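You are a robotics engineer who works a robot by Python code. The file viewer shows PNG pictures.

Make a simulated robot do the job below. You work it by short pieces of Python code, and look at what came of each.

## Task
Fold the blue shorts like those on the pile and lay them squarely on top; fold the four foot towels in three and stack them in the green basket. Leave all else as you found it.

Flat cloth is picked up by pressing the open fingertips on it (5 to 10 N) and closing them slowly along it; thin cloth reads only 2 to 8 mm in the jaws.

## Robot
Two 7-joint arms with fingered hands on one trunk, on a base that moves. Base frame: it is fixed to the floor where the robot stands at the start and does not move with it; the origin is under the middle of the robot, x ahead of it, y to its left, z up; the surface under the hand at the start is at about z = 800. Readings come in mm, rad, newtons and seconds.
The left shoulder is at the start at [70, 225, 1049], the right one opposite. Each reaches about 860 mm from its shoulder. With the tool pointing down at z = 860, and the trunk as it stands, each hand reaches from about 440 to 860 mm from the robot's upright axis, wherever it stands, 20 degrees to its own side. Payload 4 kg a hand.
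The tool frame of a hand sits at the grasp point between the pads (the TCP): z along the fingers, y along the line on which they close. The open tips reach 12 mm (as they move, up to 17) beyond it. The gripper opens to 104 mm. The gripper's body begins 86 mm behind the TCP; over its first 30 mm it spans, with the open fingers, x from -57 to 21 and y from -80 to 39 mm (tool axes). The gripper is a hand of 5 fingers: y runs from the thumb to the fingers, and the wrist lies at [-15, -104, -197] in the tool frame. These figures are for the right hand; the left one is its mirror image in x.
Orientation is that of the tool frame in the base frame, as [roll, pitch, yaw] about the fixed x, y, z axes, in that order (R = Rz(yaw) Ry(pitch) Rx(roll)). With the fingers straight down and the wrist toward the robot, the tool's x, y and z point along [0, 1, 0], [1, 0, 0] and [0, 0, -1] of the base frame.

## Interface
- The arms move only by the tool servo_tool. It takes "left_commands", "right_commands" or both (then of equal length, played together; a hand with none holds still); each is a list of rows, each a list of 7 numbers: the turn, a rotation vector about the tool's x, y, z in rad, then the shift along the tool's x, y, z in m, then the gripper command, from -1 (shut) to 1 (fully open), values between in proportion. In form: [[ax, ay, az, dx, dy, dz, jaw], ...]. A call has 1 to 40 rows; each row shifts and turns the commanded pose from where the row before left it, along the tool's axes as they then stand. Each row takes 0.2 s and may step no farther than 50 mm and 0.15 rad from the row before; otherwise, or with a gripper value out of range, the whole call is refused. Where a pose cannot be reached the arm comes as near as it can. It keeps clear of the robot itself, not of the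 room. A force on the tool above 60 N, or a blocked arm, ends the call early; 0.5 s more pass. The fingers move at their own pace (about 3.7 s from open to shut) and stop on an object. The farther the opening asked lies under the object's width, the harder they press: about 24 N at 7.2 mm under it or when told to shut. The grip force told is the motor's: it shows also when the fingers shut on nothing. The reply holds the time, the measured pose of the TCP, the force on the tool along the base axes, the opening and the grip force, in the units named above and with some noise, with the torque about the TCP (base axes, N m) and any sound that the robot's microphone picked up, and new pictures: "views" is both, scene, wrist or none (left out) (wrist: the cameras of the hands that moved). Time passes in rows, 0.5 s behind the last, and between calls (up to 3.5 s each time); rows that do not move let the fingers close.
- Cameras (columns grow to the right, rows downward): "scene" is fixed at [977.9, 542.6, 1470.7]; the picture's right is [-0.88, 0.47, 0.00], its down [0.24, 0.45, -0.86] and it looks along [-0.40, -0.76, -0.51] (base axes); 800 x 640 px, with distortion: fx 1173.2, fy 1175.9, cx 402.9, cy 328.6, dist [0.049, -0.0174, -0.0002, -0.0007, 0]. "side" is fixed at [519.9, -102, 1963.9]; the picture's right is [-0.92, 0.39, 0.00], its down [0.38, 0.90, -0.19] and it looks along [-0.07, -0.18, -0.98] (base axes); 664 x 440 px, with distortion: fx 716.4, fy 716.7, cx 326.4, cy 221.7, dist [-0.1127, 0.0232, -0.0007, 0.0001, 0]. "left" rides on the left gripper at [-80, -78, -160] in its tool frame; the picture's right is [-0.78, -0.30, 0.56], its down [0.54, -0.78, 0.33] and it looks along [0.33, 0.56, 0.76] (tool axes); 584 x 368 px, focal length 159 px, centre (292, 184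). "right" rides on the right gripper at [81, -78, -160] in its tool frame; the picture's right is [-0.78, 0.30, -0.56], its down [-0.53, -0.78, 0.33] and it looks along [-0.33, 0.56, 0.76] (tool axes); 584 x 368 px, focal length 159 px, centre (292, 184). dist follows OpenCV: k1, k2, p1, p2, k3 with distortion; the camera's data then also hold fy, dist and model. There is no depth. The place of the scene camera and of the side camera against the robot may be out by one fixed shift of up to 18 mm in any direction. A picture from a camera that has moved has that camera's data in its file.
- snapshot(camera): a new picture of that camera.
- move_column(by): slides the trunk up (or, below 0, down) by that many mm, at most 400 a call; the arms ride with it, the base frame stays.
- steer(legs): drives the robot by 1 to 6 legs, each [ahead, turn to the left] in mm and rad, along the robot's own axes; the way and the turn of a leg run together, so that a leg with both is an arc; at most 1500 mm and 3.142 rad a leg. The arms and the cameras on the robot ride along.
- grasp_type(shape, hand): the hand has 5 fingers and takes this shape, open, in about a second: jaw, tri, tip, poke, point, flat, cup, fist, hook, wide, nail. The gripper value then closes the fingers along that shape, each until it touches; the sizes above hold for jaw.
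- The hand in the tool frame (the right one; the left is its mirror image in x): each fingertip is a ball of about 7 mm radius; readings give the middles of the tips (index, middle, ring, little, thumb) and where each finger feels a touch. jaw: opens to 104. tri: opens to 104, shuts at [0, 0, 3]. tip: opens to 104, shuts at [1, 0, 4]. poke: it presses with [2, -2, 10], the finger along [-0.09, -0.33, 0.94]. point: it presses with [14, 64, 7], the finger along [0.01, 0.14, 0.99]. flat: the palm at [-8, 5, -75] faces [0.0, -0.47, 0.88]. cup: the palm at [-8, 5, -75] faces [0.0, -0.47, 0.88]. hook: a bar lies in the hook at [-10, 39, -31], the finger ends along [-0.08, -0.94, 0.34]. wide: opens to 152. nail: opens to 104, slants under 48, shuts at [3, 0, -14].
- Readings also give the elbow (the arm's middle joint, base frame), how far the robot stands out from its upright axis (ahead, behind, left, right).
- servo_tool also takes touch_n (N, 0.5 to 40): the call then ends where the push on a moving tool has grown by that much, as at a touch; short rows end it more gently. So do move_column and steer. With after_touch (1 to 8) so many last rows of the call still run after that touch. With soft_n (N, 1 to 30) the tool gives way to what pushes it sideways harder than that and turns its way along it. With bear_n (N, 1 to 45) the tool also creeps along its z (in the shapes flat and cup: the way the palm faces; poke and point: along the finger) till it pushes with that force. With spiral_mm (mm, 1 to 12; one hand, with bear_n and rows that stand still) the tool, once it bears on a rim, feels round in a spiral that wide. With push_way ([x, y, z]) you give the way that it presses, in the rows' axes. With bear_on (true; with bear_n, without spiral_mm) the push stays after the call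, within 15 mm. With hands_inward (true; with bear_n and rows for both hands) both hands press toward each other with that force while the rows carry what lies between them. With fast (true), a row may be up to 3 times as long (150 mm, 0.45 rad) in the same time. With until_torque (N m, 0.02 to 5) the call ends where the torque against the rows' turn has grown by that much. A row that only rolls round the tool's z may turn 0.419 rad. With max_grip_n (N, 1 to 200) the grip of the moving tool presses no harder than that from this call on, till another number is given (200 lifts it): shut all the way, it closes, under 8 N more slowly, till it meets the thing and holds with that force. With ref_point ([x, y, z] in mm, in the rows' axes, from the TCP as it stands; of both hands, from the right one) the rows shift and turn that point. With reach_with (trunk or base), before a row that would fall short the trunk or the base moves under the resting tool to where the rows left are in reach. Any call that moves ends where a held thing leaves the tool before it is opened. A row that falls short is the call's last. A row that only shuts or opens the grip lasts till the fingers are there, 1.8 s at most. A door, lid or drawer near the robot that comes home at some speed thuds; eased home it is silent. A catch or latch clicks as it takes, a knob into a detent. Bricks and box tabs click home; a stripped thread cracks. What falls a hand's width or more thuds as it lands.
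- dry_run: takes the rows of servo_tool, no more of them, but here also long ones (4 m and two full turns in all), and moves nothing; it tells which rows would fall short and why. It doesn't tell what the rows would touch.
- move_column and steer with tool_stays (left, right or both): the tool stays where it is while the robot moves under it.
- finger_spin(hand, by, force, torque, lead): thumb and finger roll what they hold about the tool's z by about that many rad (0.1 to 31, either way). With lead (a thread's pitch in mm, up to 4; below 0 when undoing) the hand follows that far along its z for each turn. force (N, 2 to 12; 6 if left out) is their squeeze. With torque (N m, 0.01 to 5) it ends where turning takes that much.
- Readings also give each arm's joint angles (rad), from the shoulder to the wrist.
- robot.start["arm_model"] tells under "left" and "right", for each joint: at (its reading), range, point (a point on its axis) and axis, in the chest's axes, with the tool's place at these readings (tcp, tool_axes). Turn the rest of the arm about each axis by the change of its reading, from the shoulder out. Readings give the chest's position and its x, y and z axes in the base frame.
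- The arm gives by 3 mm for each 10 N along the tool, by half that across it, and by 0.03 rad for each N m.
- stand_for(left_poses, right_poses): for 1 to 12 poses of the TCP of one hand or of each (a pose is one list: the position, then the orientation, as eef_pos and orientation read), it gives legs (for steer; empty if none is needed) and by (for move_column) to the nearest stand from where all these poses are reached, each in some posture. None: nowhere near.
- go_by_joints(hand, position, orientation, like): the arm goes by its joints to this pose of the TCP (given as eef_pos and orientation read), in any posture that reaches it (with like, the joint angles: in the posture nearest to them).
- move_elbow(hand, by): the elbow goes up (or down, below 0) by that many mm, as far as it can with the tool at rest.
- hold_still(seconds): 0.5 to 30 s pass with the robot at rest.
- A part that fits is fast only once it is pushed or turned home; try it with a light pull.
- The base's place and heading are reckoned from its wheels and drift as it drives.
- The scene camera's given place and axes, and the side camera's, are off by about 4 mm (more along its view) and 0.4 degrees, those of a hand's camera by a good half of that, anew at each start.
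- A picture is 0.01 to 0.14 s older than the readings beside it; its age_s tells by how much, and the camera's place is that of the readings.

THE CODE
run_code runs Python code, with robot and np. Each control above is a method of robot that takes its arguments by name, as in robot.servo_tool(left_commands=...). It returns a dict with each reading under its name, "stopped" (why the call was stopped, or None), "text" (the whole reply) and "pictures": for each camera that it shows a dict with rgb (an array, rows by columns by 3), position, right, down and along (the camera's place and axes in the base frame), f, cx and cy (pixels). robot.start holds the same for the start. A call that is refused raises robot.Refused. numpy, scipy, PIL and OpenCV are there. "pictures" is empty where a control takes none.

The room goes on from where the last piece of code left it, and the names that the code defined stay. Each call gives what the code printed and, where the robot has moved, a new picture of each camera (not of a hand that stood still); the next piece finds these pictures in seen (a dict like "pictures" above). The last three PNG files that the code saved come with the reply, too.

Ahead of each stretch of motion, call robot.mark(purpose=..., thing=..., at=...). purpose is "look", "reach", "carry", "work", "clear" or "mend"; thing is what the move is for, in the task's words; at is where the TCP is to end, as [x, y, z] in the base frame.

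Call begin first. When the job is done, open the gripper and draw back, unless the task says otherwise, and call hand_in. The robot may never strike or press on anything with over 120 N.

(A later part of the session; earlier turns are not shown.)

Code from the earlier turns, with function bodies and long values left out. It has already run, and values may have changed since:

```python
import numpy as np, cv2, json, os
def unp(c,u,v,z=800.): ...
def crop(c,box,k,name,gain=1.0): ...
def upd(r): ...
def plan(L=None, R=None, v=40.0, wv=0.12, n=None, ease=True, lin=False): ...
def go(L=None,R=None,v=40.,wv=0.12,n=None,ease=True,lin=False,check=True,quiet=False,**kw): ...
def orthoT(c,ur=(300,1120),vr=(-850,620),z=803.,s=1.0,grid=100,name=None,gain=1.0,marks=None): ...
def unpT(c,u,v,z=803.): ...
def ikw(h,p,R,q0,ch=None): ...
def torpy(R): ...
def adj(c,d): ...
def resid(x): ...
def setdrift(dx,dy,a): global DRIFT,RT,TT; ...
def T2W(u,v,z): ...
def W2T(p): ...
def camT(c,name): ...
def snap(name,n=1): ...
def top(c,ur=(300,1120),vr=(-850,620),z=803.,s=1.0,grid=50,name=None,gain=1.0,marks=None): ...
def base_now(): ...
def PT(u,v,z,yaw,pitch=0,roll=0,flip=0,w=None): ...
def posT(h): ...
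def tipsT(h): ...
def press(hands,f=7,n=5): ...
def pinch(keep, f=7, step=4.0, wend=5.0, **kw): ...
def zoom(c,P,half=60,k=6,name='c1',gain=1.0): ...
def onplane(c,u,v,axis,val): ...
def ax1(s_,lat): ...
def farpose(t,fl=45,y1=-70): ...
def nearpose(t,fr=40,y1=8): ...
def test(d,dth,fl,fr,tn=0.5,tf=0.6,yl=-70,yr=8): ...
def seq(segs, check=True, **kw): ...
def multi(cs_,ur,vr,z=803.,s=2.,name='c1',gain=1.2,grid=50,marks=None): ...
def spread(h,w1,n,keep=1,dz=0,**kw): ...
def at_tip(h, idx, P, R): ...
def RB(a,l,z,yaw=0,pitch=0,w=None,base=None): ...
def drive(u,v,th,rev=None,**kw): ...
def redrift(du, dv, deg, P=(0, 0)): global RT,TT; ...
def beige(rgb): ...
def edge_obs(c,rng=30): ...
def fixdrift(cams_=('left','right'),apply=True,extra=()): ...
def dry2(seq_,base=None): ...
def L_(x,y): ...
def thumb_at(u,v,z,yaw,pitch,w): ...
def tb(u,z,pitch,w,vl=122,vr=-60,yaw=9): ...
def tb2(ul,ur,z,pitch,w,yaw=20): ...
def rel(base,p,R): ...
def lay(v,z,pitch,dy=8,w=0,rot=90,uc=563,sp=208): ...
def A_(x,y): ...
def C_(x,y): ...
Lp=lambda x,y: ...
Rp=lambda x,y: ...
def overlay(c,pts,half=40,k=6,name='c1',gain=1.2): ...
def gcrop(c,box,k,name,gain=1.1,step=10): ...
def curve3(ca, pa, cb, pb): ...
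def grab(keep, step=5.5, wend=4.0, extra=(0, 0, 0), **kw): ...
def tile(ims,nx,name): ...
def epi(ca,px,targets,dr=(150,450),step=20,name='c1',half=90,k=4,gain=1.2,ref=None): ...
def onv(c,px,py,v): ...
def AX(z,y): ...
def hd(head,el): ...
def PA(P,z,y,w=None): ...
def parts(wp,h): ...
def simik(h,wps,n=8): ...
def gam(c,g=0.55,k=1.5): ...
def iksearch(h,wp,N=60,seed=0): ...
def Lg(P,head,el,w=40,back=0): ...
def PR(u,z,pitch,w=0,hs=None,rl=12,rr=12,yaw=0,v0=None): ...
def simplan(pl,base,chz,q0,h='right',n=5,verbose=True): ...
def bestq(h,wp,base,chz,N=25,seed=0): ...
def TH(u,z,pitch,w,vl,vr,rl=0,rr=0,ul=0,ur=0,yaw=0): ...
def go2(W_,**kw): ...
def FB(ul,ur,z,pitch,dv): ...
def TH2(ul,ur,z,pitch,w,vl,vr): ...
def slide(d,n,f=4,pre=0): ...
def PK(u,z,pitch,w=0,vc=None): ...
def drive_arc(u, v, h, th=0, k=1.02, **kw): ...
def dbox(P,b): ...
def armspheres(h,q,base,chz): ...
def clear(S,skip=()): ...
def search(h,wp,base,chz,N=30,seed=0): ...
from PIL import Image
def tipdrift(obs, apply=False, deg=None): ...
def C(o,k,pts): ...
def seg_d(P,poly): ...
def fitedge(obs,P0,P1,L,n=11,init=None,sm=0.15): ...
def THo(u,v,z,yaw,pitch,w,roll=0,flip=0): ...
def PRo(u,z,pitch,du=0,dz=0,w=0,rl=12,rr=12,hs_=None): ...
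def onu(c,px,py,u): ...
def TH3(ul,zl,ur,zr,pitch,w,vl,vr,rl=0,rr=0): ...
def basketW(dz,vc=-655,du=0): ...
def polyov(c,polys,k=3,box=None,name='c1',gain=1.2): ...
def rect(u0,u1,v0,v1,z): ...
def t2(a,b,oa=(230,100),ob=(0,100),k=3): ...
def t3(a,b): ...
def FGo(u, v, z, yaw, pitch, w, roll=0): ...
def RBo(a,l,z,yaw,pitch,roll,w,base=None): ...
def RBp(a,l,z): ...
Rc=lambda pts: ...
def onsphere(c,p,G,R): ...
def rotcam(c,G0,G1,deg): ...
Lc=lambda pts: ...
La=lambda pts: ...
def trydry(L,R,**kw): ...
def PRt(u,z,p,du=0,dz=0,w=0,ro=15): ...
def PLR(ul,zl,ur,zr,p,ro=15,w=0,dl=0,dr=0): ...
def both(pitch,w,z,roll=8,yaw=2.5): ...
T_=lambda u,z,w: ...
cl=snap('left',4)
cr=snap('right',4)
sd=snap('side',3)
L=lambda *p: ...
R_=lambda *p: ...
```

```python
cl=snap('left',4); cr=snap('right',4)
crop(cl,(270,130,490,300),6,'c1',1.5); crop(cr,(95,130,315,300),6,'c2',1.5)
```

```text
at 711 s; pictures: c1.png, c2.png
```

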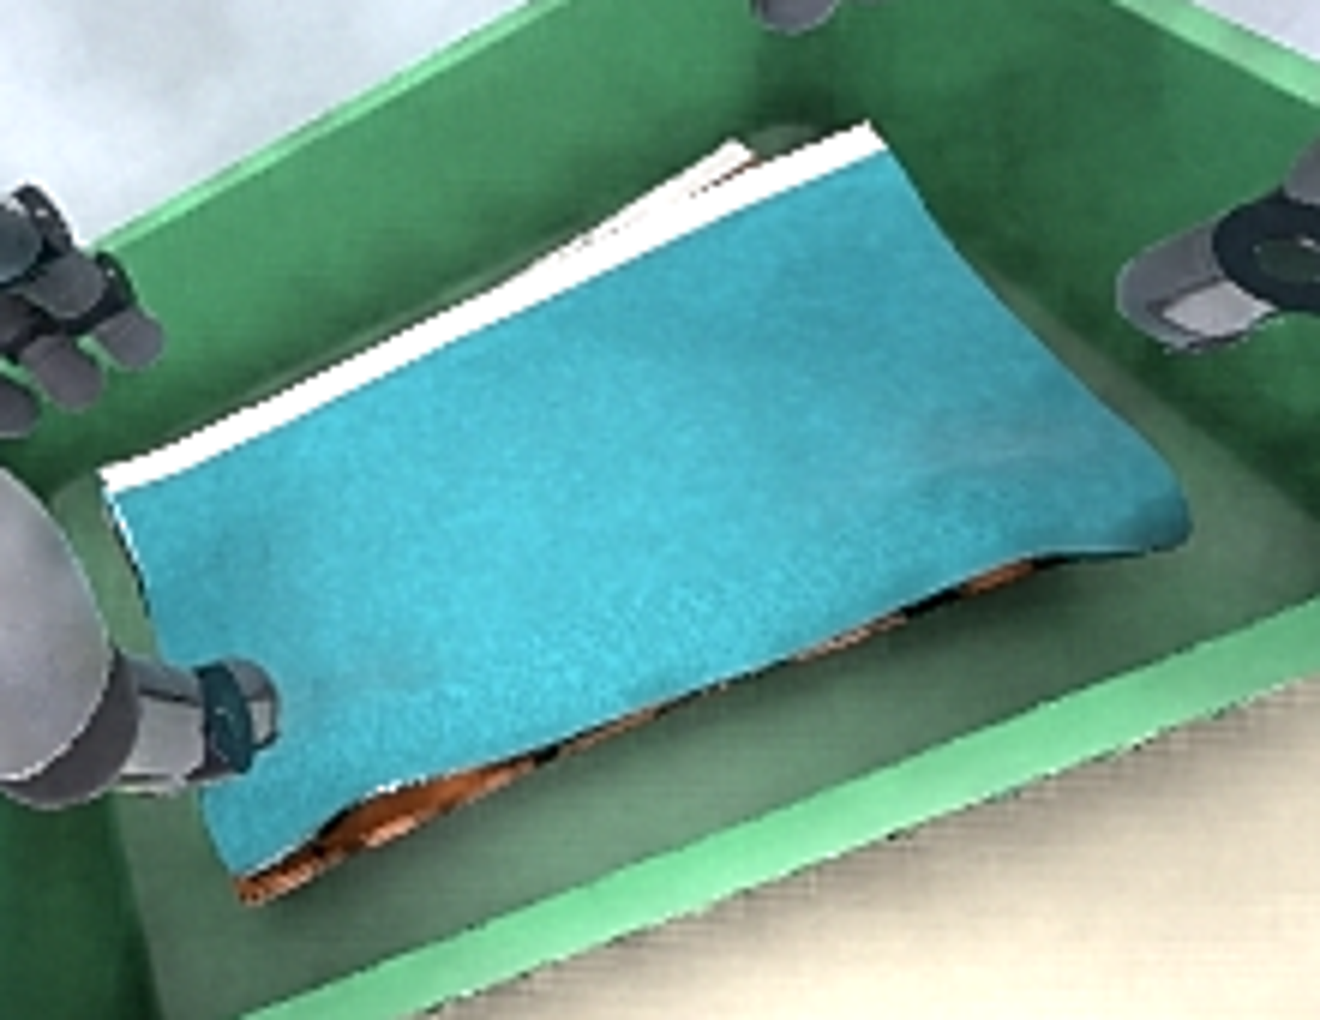

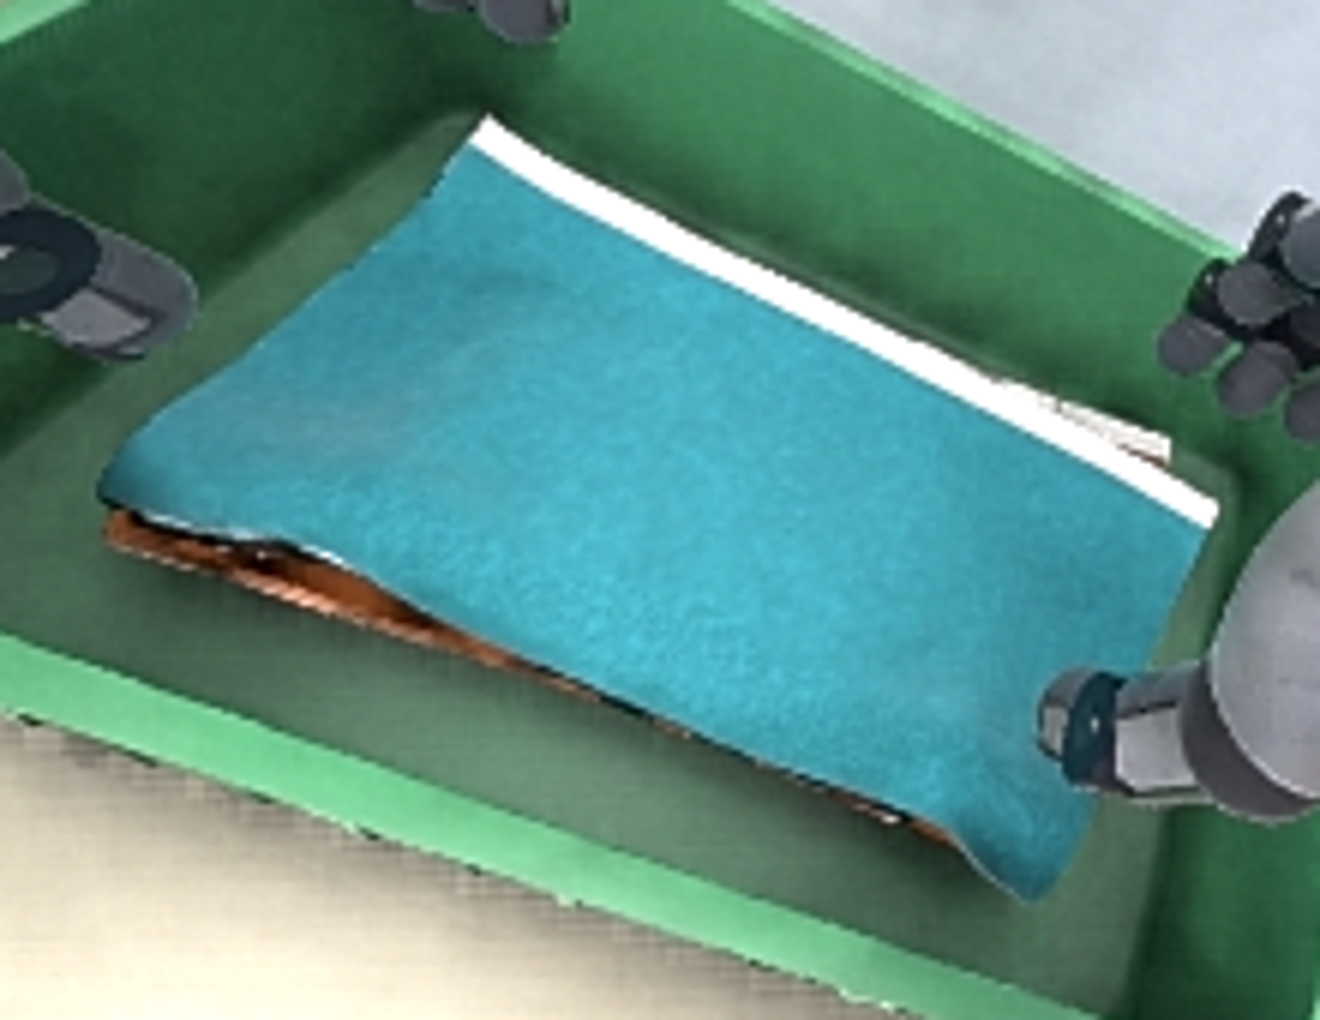

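```python
L=lambda *p:C((270,130),6,[p])[0]; R_=lambda *p:C((95,130),6,[p])[0]
print('teal far left',t3(L(100,470),R_(487,117)))
print('teal far right',t3(L(870,122),R_(1218,500)))
print('teal near left',t3(L(237,878),R_(102,497)))
print('teal near right',t3(L(1188,540),R_(1032,903)))
print('brown far right',t3(L(738,140),R_(1170,438)))
print(base_now())
robot.mark(purpose='reach',thing='pink foot towel',at=T2W(630,470,830).round().tolist())
r=go(L=[PT(830,-545,1020,-3,8,w=60),RB(535,170,1060,-5,5,w=55)],R=[PT(830,-745,1020,3,8,w=60),RB(535,-170,1060,5,5,w=55)])
```

```text
teal far left ([945.2, -533.4, 878.3], 0.6)
teal far right ([928.7, -777.5, 890.8], 0.6)
teal near left ([821.9, -533.7, 855.0], 0.4)
teal near right ([813.7, -766.5, 861.2], 1.1)
brown far right ([959.8, -762.9, 866.7], 0.7)
(np.float64(153.6), np.float64(-594.1), np.float64(2.59))
rows 10, wall 4s; err {'left': [78.0, 7.4, 0.0], 'right': [78.2, 6.5, -0.5]}
t=713.4 stopped=None
 left: T[680.2, -399.7, 1060.0] F=[-0.3, -1.8, 0.2] w=55.2 g=0.1 elbowT=[429.0, -149.0, 1085.0]
 right: T[695.7, -740.3, 1059.5] F=[-0.6, -1.1, -1.6] w=55.2 g=0.1 elbowT=[462.0, -1055.0, 1194.0]
  left joints allow a turn about the tool's z of: [3.84, -2.094]
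  right joints allow a turn about the tool's z of: [2.094, -3.84]
at 713 s; pictures: scene, right, left, side
```

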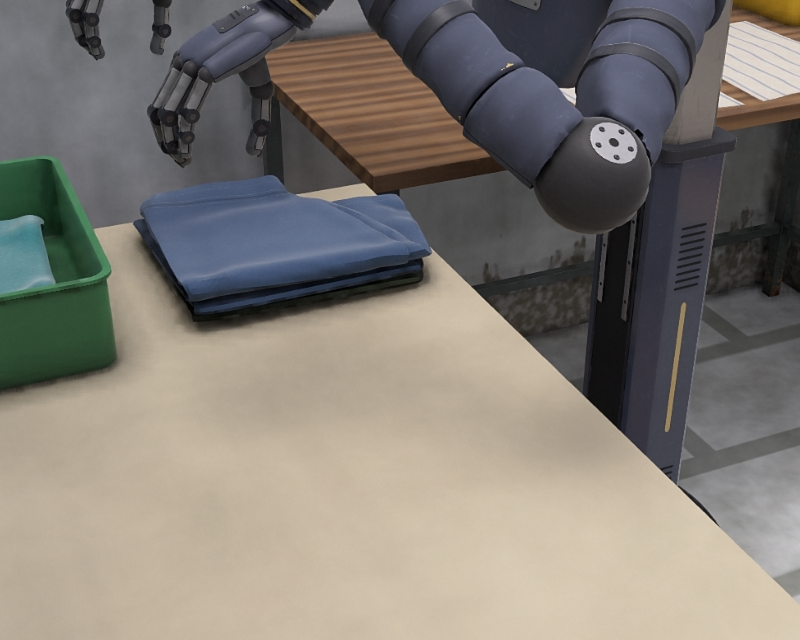

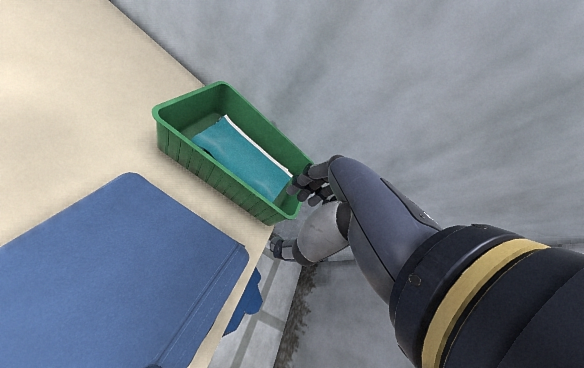

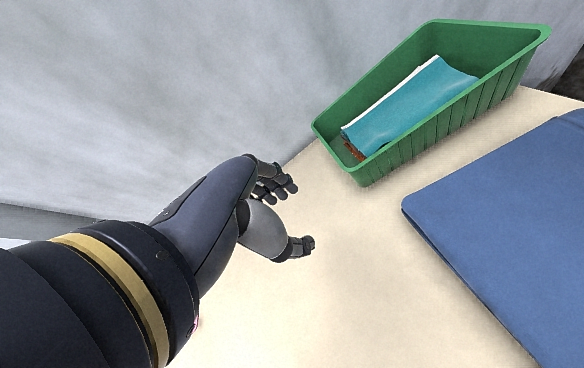

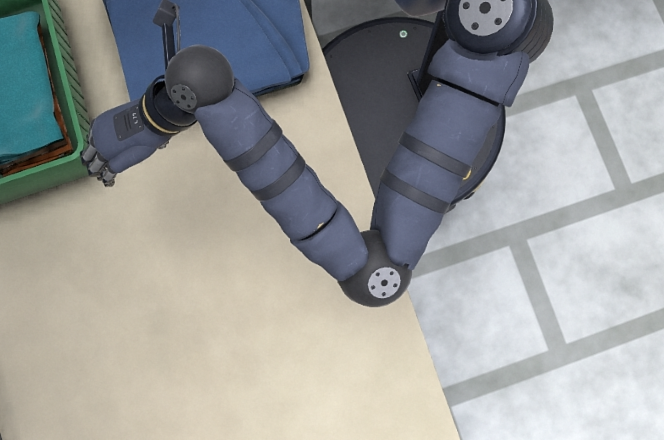

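```python
for bu in (-60,-20,20):
    prs=[(thumb_at(600,490,830,-20,50,50),PT(560,220,950,5,30,w=42)),(thumb_at(660,470,808.5,-20,52,50),PT(560,220,950,5,30,w=42)),(PT(660,460,990,-10,33,w=0),THo(690,290,811,5,49,42,flip=20)),(PT(520+bu,451,1240,0,8,w=0),PT(520+bu,269,1240,0,8,w=0))]
    try: print(bu,dry2(prs,base=(bu,360,0,0)))
    except Exception as e: print(bu,e)
```

```text
-60 every row is in reach
-20 every row is in reach
20 every row is in reach
at 713 s; pictures: scene, side
```

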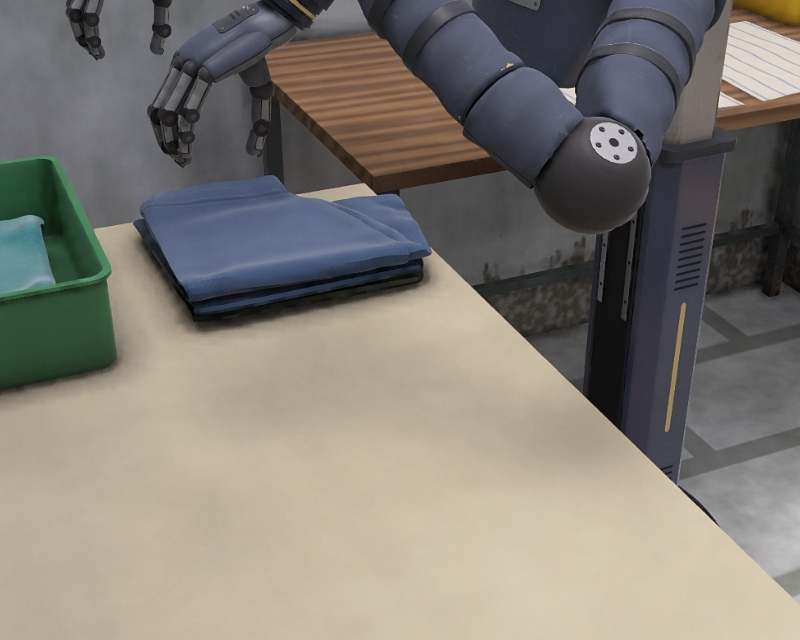

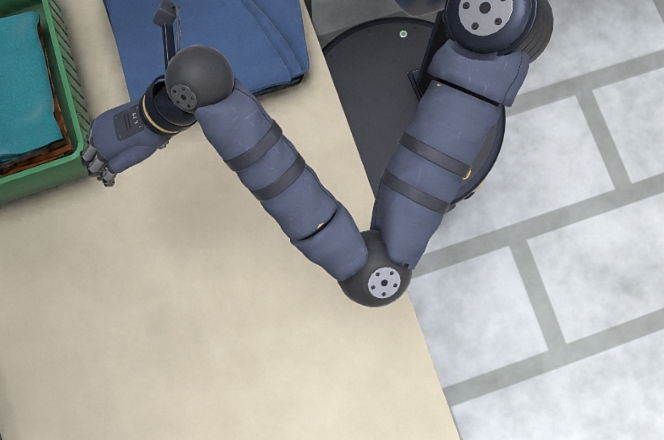

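```python
r=drive(-45,360,0,rev=False)
fixdrift(apply=False)
```

```text
legs [[0.0, 1.73], [974.41, 0.0], [0.0, -1.78]] base (np.float64(-23.6), np.float64(382.3), np.float64(-3.92)) wall 17s
t=726.8 stopped=None
 left: T[521.9, 515.5, 1059.9] F=[-0.9, 0.4, 1.8] w=55.2 g=0.1 elbowT=[300.0, 793.0, 1085.0]
 right: T[499.2, 175.9, 1059.7] F=[-0.3, -0.8, -0.5] w=55.2 g=0.0 elbowT=[231.0, -108.0, 1193.0]
drift [-38.06  -8.82   1.42] {0: (5, 0.2), 2: (59, -0.1), 3: (2, 7.8)}
at 727 s; pictures: scene, right, left, side
```

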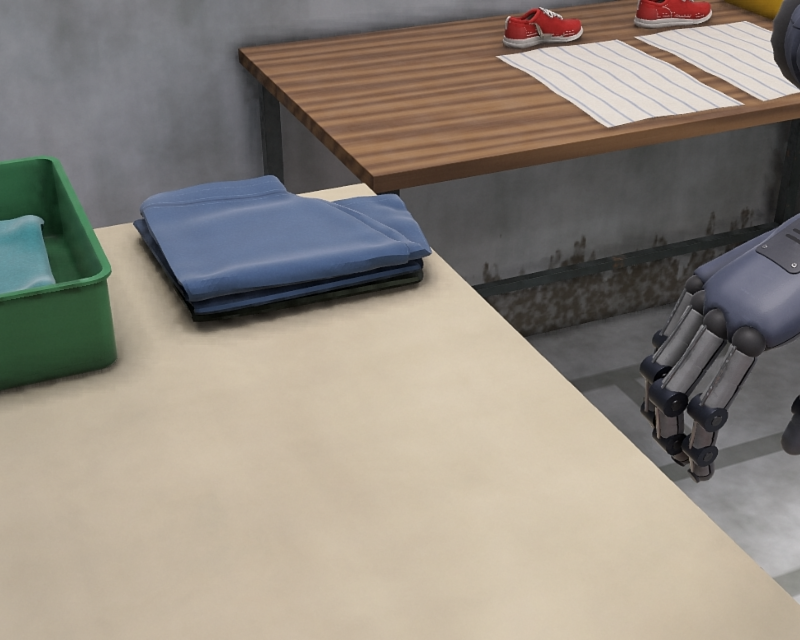

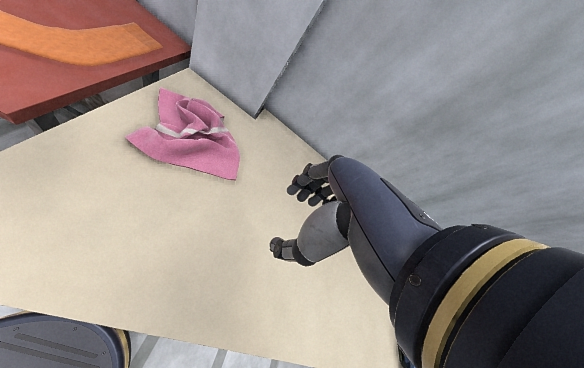

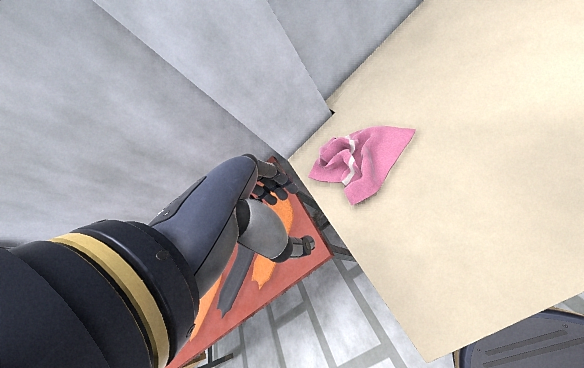

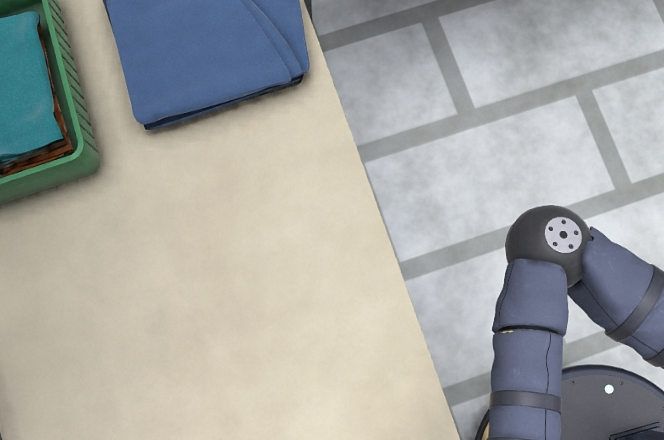

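```python
fixdrift(apply=True); fixdrift(apply=True); fixdrift(apply=False)
cl=snap('left',4); cr=snap('right',4); cs=snap('scene',3)
print(base_now(),posT('left'),posT('right'))
TBL=[[(361.5,-300,800),(361.5,553,800),(1062,553,800)]]
a=polyov(cl,TBL,k=1.5,name='c3'); b=polyov(cr,TBL,k=1.5,name='c3')
im=Image.new('RGB',(a.width*2,a.height)); im.paste(a,(0,0)); im.paste(b,(a.width,0)); im.save('/tmp/c3.png')
crop(cl,(295,110,430,220),9,'c1',1.1); crop(cr,(115,78,250,190),9,'c2',1.3)
```

```text
drift [-37.94  -8.78   1.4 ] {0: (5, 0.2), 2: (59, -0.0), 3: (2, 8.2)}
drift [ 2.13 -1.02  0.02] {0: (7, 0.1), 1: (1, -2.7), 2: (61, -0.1), 3: (6, 5.6), 4: (2, -2.3)}
drift [ 0.07 -0.02  0.02] {0: (10, 0.3), 2: (61, -0.0), 3: (5, 6.4), 4: (1, -1.1)}
(np.float64(12.6), np.float64(406.6), np.float64(-5.33)) [ 561.22934431  526.25826072 1059.9       ] [ 530.11244321  187.28012209 1059.7       ]
at 727 s; pictures: c3.png, c1.png, c2.png
```

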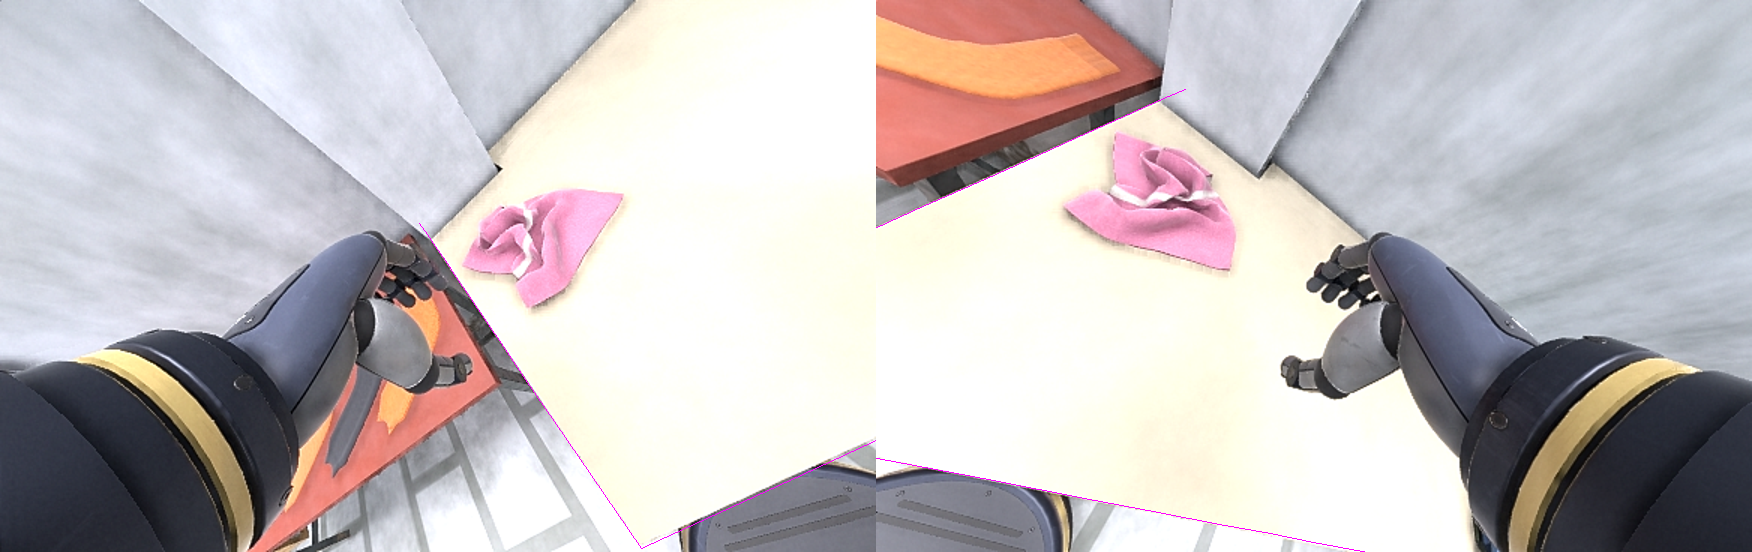

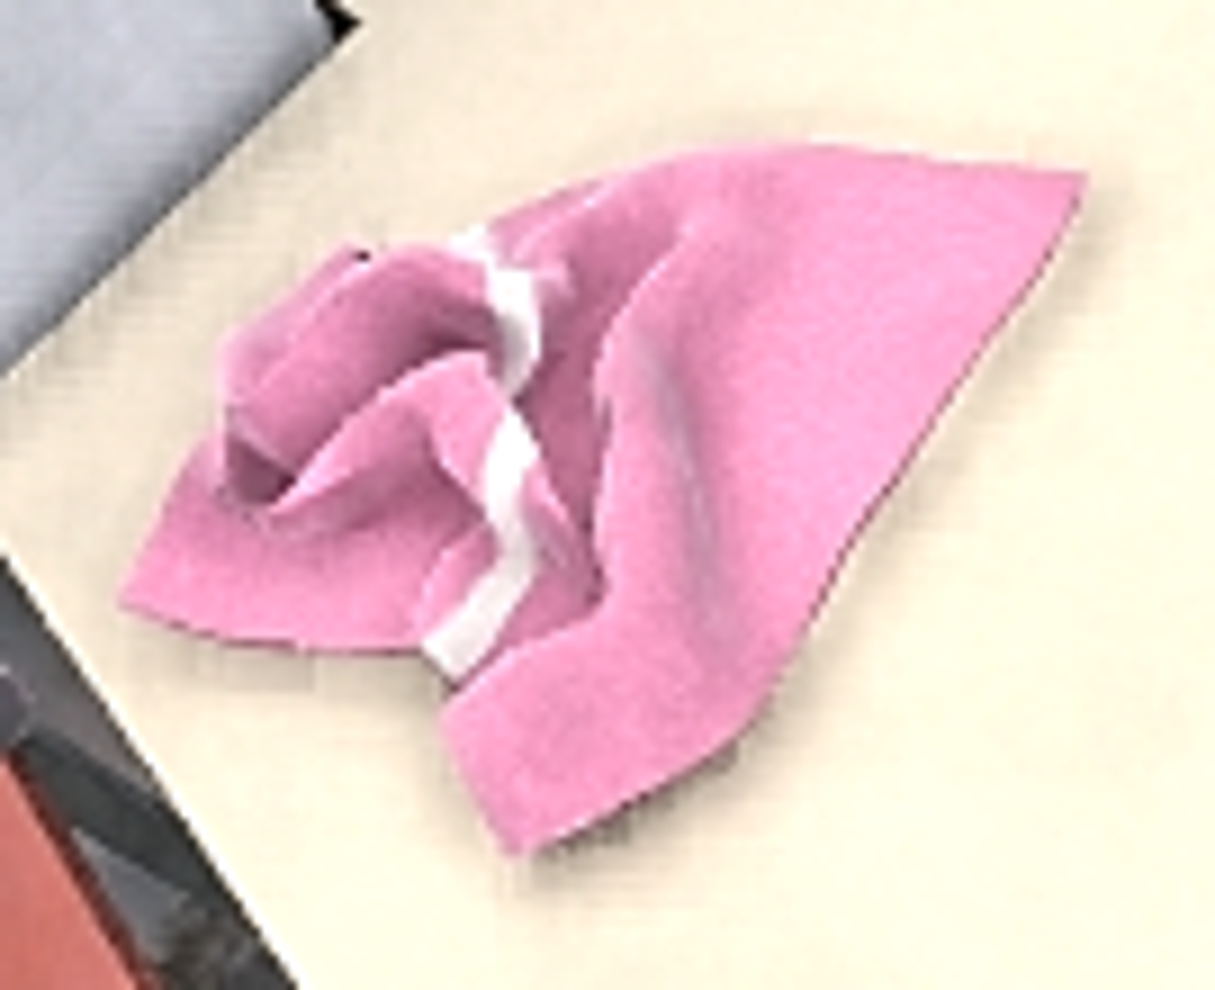

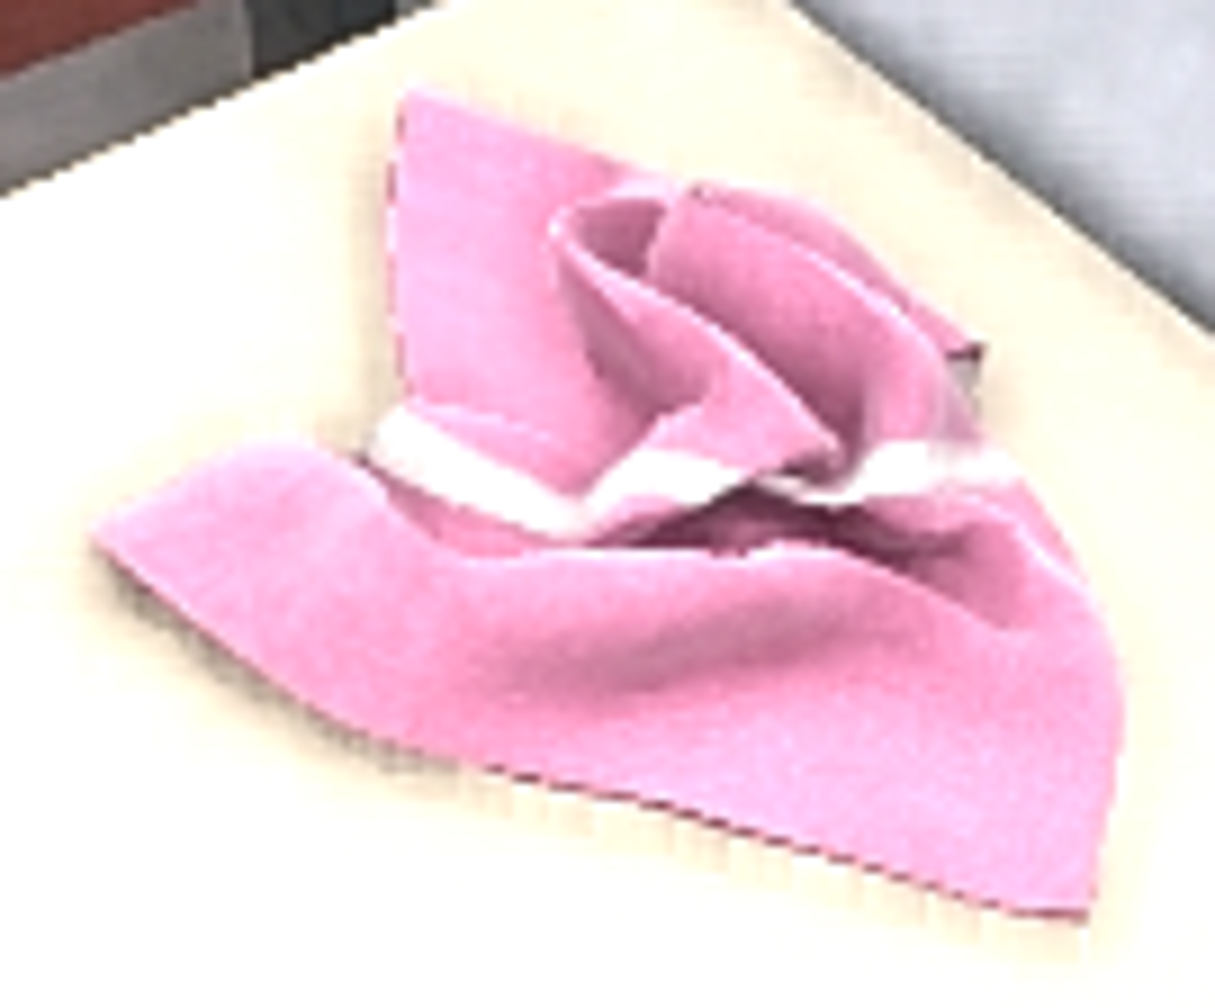

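```python
L=lambda *p:C((295,110),9,[p])[0]; R_=lambda *p:C((115,78),9,[p])[0]
print('A',t3(L(513,858),R_(88,533)))
print('B',t3(L(1088,175),R_(1088,917)))
print('far left corner',t3(L(118,603),R_(410,88)))
print('stripe left',t3(L(440,665),R_(385,425)))
eL=[L(*p) for p in [(513,858),(570,830),(630,798),(690,765),(750,718),(800,632),(850,545),(920,445),(990,330),(1050,245),(1088,175)]]
eR=[R_(*p) for p in [(88,533),(150,592),(220,650),(300,700),(380,738),(480,767),(620,795),(760,835),(900,872),(1000,905),(1088,917)]]
print(curve3(cl,eL,cr,eR))
print([np.round(unp(cl,*p,803)).tolist() for p in eL]); print([np.round(unp(cr,*p,803)).tolist() for p in eR])
tr=tipsT('right'); overlay(cs,[tr[0],tr[1]],half=50,k=5,name='c2')
```

```text
A ([637.0, 477.0, 808.3], 0.6)
B ([683.1, 242.6, 816.4], 0.5)
far left corner ([800.8, 522.6, 820.5], 0.5)
stripe left ([695.4, 454.7, 821.4], 0.0)
[[783.7 488.1 487.5   0.   82. ]
 [720.8 458.4 613.5   0.   76. ]
 [607.3 444.8 863.6   0.    3. ]
 [597.8 431.2 879.5   0.    9. ]
 [583.4 419.8 913.5   0.    2. ]
 [644.3 376.2 795.    0.   98. ]
 [655.9 349.  793.4   0.  122. ]
 [663.7 317.7 798.4   0.  146. ]
 [684.  276.1 786.2   0.  176. ]
 [685.9 253.7 798.6   0.  191. ]
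 [683.1 242.6 816.4   1.9 199. ]]
[[641.0, 477.0, 803.0], [637.0, 460.0, 803.0], [634.0, 442.0, 803.0], [630.0, 424.0, 803.0], [630.0, 404.0, 803.0], [641.0, 378.0, 803.0], [651.0, 352.0, 803.0], [661.0, 319.0, 803.0], [675.0, 283.0, 803.0], [684.0, 256.0, 803.0], [693.0, 235.0, 803.0]]
[[638.0, 480.0, 803.0], [632.0, 462.0, 803.0], [628.0, 444.0, 803.0], [627.0, 425.0, 803.0], [628.0, 408.0, 803.0], [634.0, 388.0, 803.0], [647.0, 360.0, 803.0], [657.0, 328.0, 803.0], [669.0, 294.0, 803.0], [677.0, 266.0, 803.0], [689.0, 242.0, 803.0]]
at 727 s; pictures: c2.png
```

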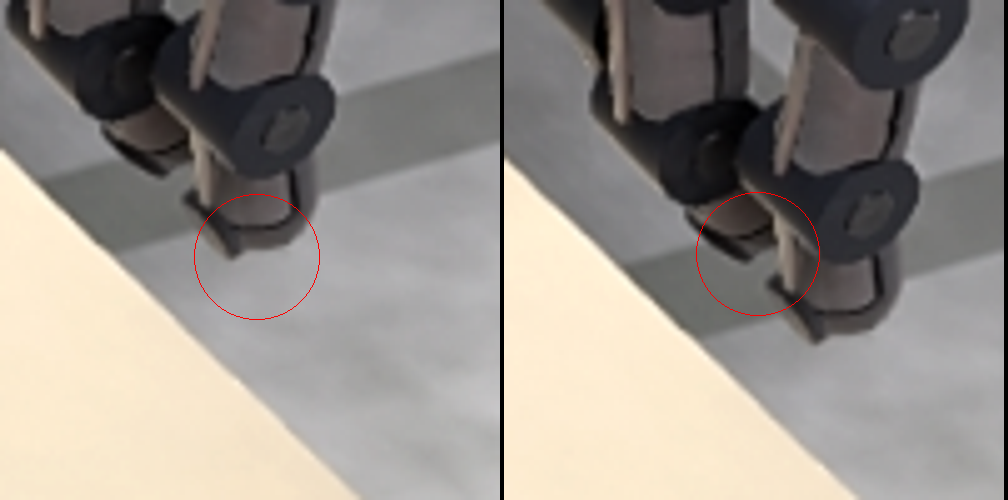

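```python
robot.mark(purpose='reach',thing='pink foot towel',at=T2W(650,450,820).round().tolist())
Lw=[thumb_at(560,470,900,-10,35,50),thumb_at(592,457,820,-12,50,50)]
Rw=[THo(560,215,930,5,30,46),THo(615,245,850,5,47,42,flip=15)]
r=go(L=Lw,R=Rw,v=32)
cl=snap('left',4); cr=snap('right',4)
```

```text
rows 11, wall 4s; err {'left': [105.0, 28.7, 0.5], 'right': [105.2, 29.8, 0.4]}
t=729.5 stopped=None
 left: T[610.1, 452.9, 846.6] F=[-3.2, 0.6, 3.3] w=50.4 g=0.0 elbowT=[232.0, 770.0, 944.0]
 right: T[632.3, 241.5, 872.2] F=[-2.0, -0.6, -1.5] w=43.2 g=0.0 elbowT=[222.0, -29.0, 1009.0]
  left joints allow a turn about the tool's z of: [2.094, -1.571]
  right joints allow a turn about the tool's z of: [2.967, -2.269]
at 729 s; pictures: scene, right, left, side
```

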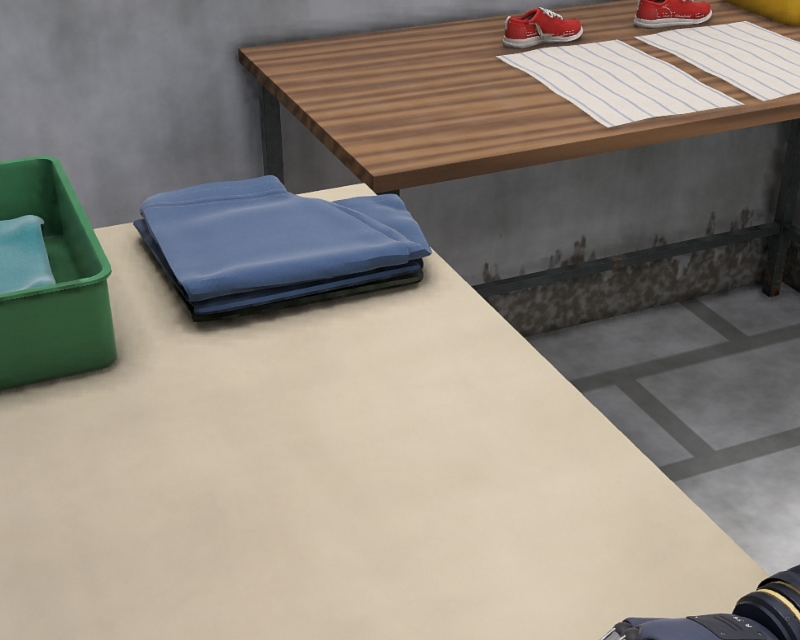

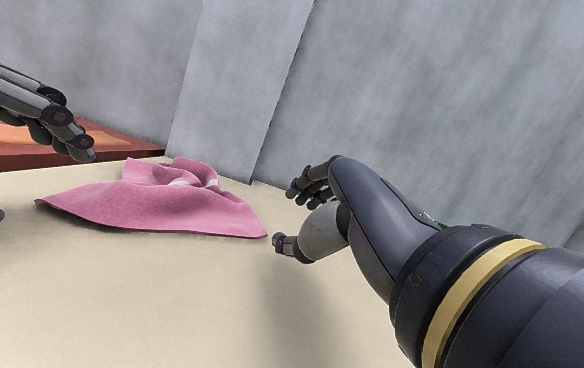

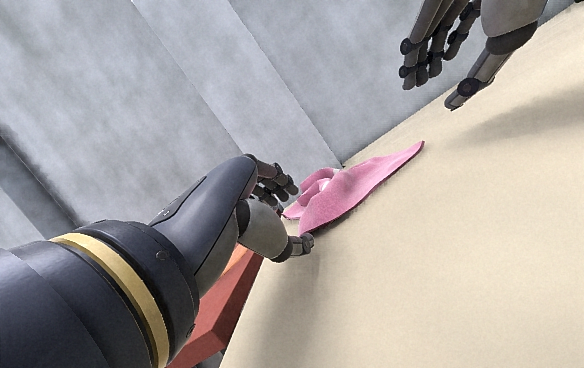

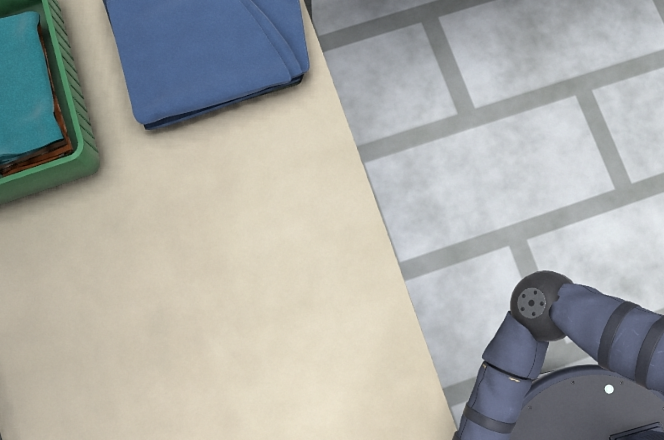

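```python
cl=snap('left',6); cr=snap('right',6)
crop(cl,(270,130,440,270),8,'c1',1.2); crop(cr,(0,140,280,260),5,'c2',1.3)
print(tipsT('left').round(1))
```

```text
[[632.1 442.  868.4]
 [635.5 458.6 868.8]
 [637.4 475.8 871. ]
 [631.6 492.  880.4]
 [591.5 457.  819. ]]
at 729 s; pictures: c1.png, c2.png
```

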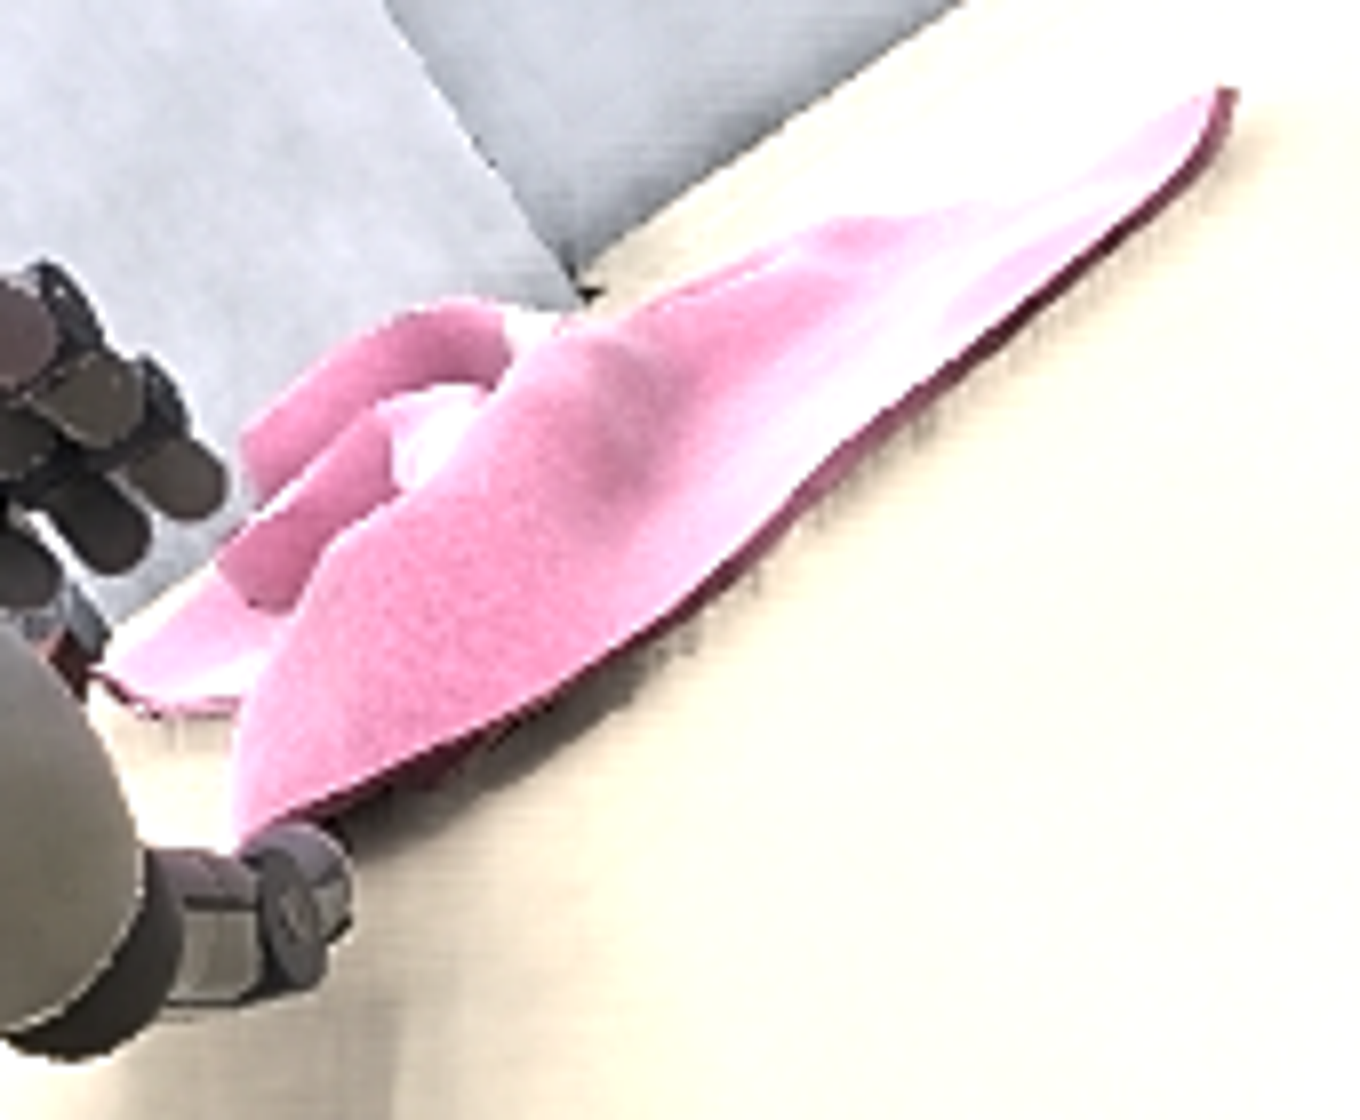

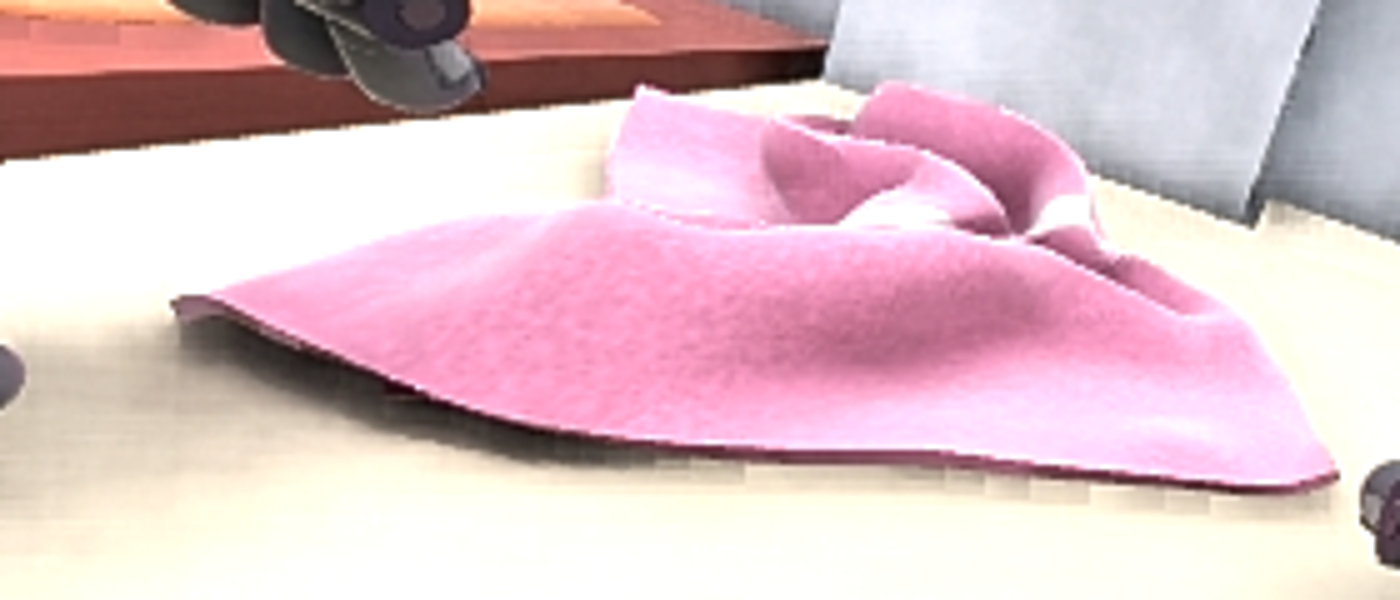

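```python
L=lambda *p:C((270,130),8,[p])[0]; R_=lambda *p:C((0,140),5,[p])[0]
print('A',t3(L(240,852),R_(173,303)))
print('B',t3(L(1228,90),R_(1337,474)))
eL=[L(*p) for p in [(240,848),(280,820),(340,795),(400,770),(460,740),(520,710),(580,672),(660,622),(740,555),(820,470),(900,405),(1000,325),(1100,245),(1190,160),(1225,92)]]
eR=[R_(*p) for p in [(173,300),(210,298),(260,322),(320,350),(400,382),(480,410),(560,430),(660,443),(780,452),(900,453),(1000,460),(1120,472),(1260,484),(1337,473)]]
print(curve3(cl,eL,cr,eR))
print(curve3(cr,eR,cl,eL))
print('inner fold',np.round(unp(cl,*L(430,785),802)),np.round(unp(cr,*R_(390,395),802)))
```

```text
A ([626.3, 468.4, 812.3], 1.1)
B ([678.0, 245.4, 812.5], 1.1)
[[625.8 467.9 813.2   2.2   0. ]
 [624.3 459.5 815.    0.    8. ]
 [622.3 448.6 813.8   0.   19. ]
 [620.8 438.  812.5   0.   30. ]
 [618.5 427.2 812.4   0.3  40. ]
 [617.7 416.8 811.5   0.2  51. ]
 [616.7 405.9 811.8   0.   62. ]
 [620.9 391.4 809.9   0.   80. ]
 [624.9 375.1 810.5   0.   98. ]
 [625.  357.9 814.9   0.  114. ]
 [638.9 338.2 811.6   0.  135. ]
 [647.6 314.9 810.6   0.  154. ]
 [655.6 290.9 810.1   0.  171. ]
 [656.9 270.9 813.4   0.  184. ]
 [633.9 275.6 826.9   0.2 182. ]]
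[[619.7 461.3 816.6   0.1   5. ]
 [626.1 462.9 814.2   0.    5. ]
 [622.5 451.7 814.4   0.2  15. ]
 [621.1 441.3 812.9   0.1  25. ]
 [619.1 427.1 811.9   0.2  39. ]
 [616.7 412.4 811.8   0.   54. ]
 [617.1 399.9 811.4   0.2  67. ]
 [621.6 386.1 810.3   0.1  81. ]
 [623.4 366.1 813.4   0.  102. ]
 [634.4 348.2 812.2   0.  118. ]
 [643.  329.7 810.8   0.  134. ]
 [651.6 303.2 810.3   0.  157. ]
 [662.  267.5 811.4   0.9 187. ]
 [707.2 239.8 796.    1.9 187. ]]
inner fold [635. 437. 802.] [628. 436. 802.]
at 729 s; pictures: none, as the robot has not moved
```

```python
tl=tipsT('left'); tr=tipsT('right')
overlay(cr,[tl[0],tl[4]+[0,0,0],tr[4]],half=22,k=10,name='c1',gain=1.6)
overlay(cl,[tr[0],tr[4],tl[4]],half=22,k=10,name='c2',gain=1.6)
print(cl['position'],cr['position'])
crop(cr,(20,180,140,245),11,'c3',2.2)
```

```text
[424.71485415 410.17545173 889.30596813] [456.78755053 287.84413016 937.23965614]
at 729 s; pictures: c1.png, c2.png, c3.png
```

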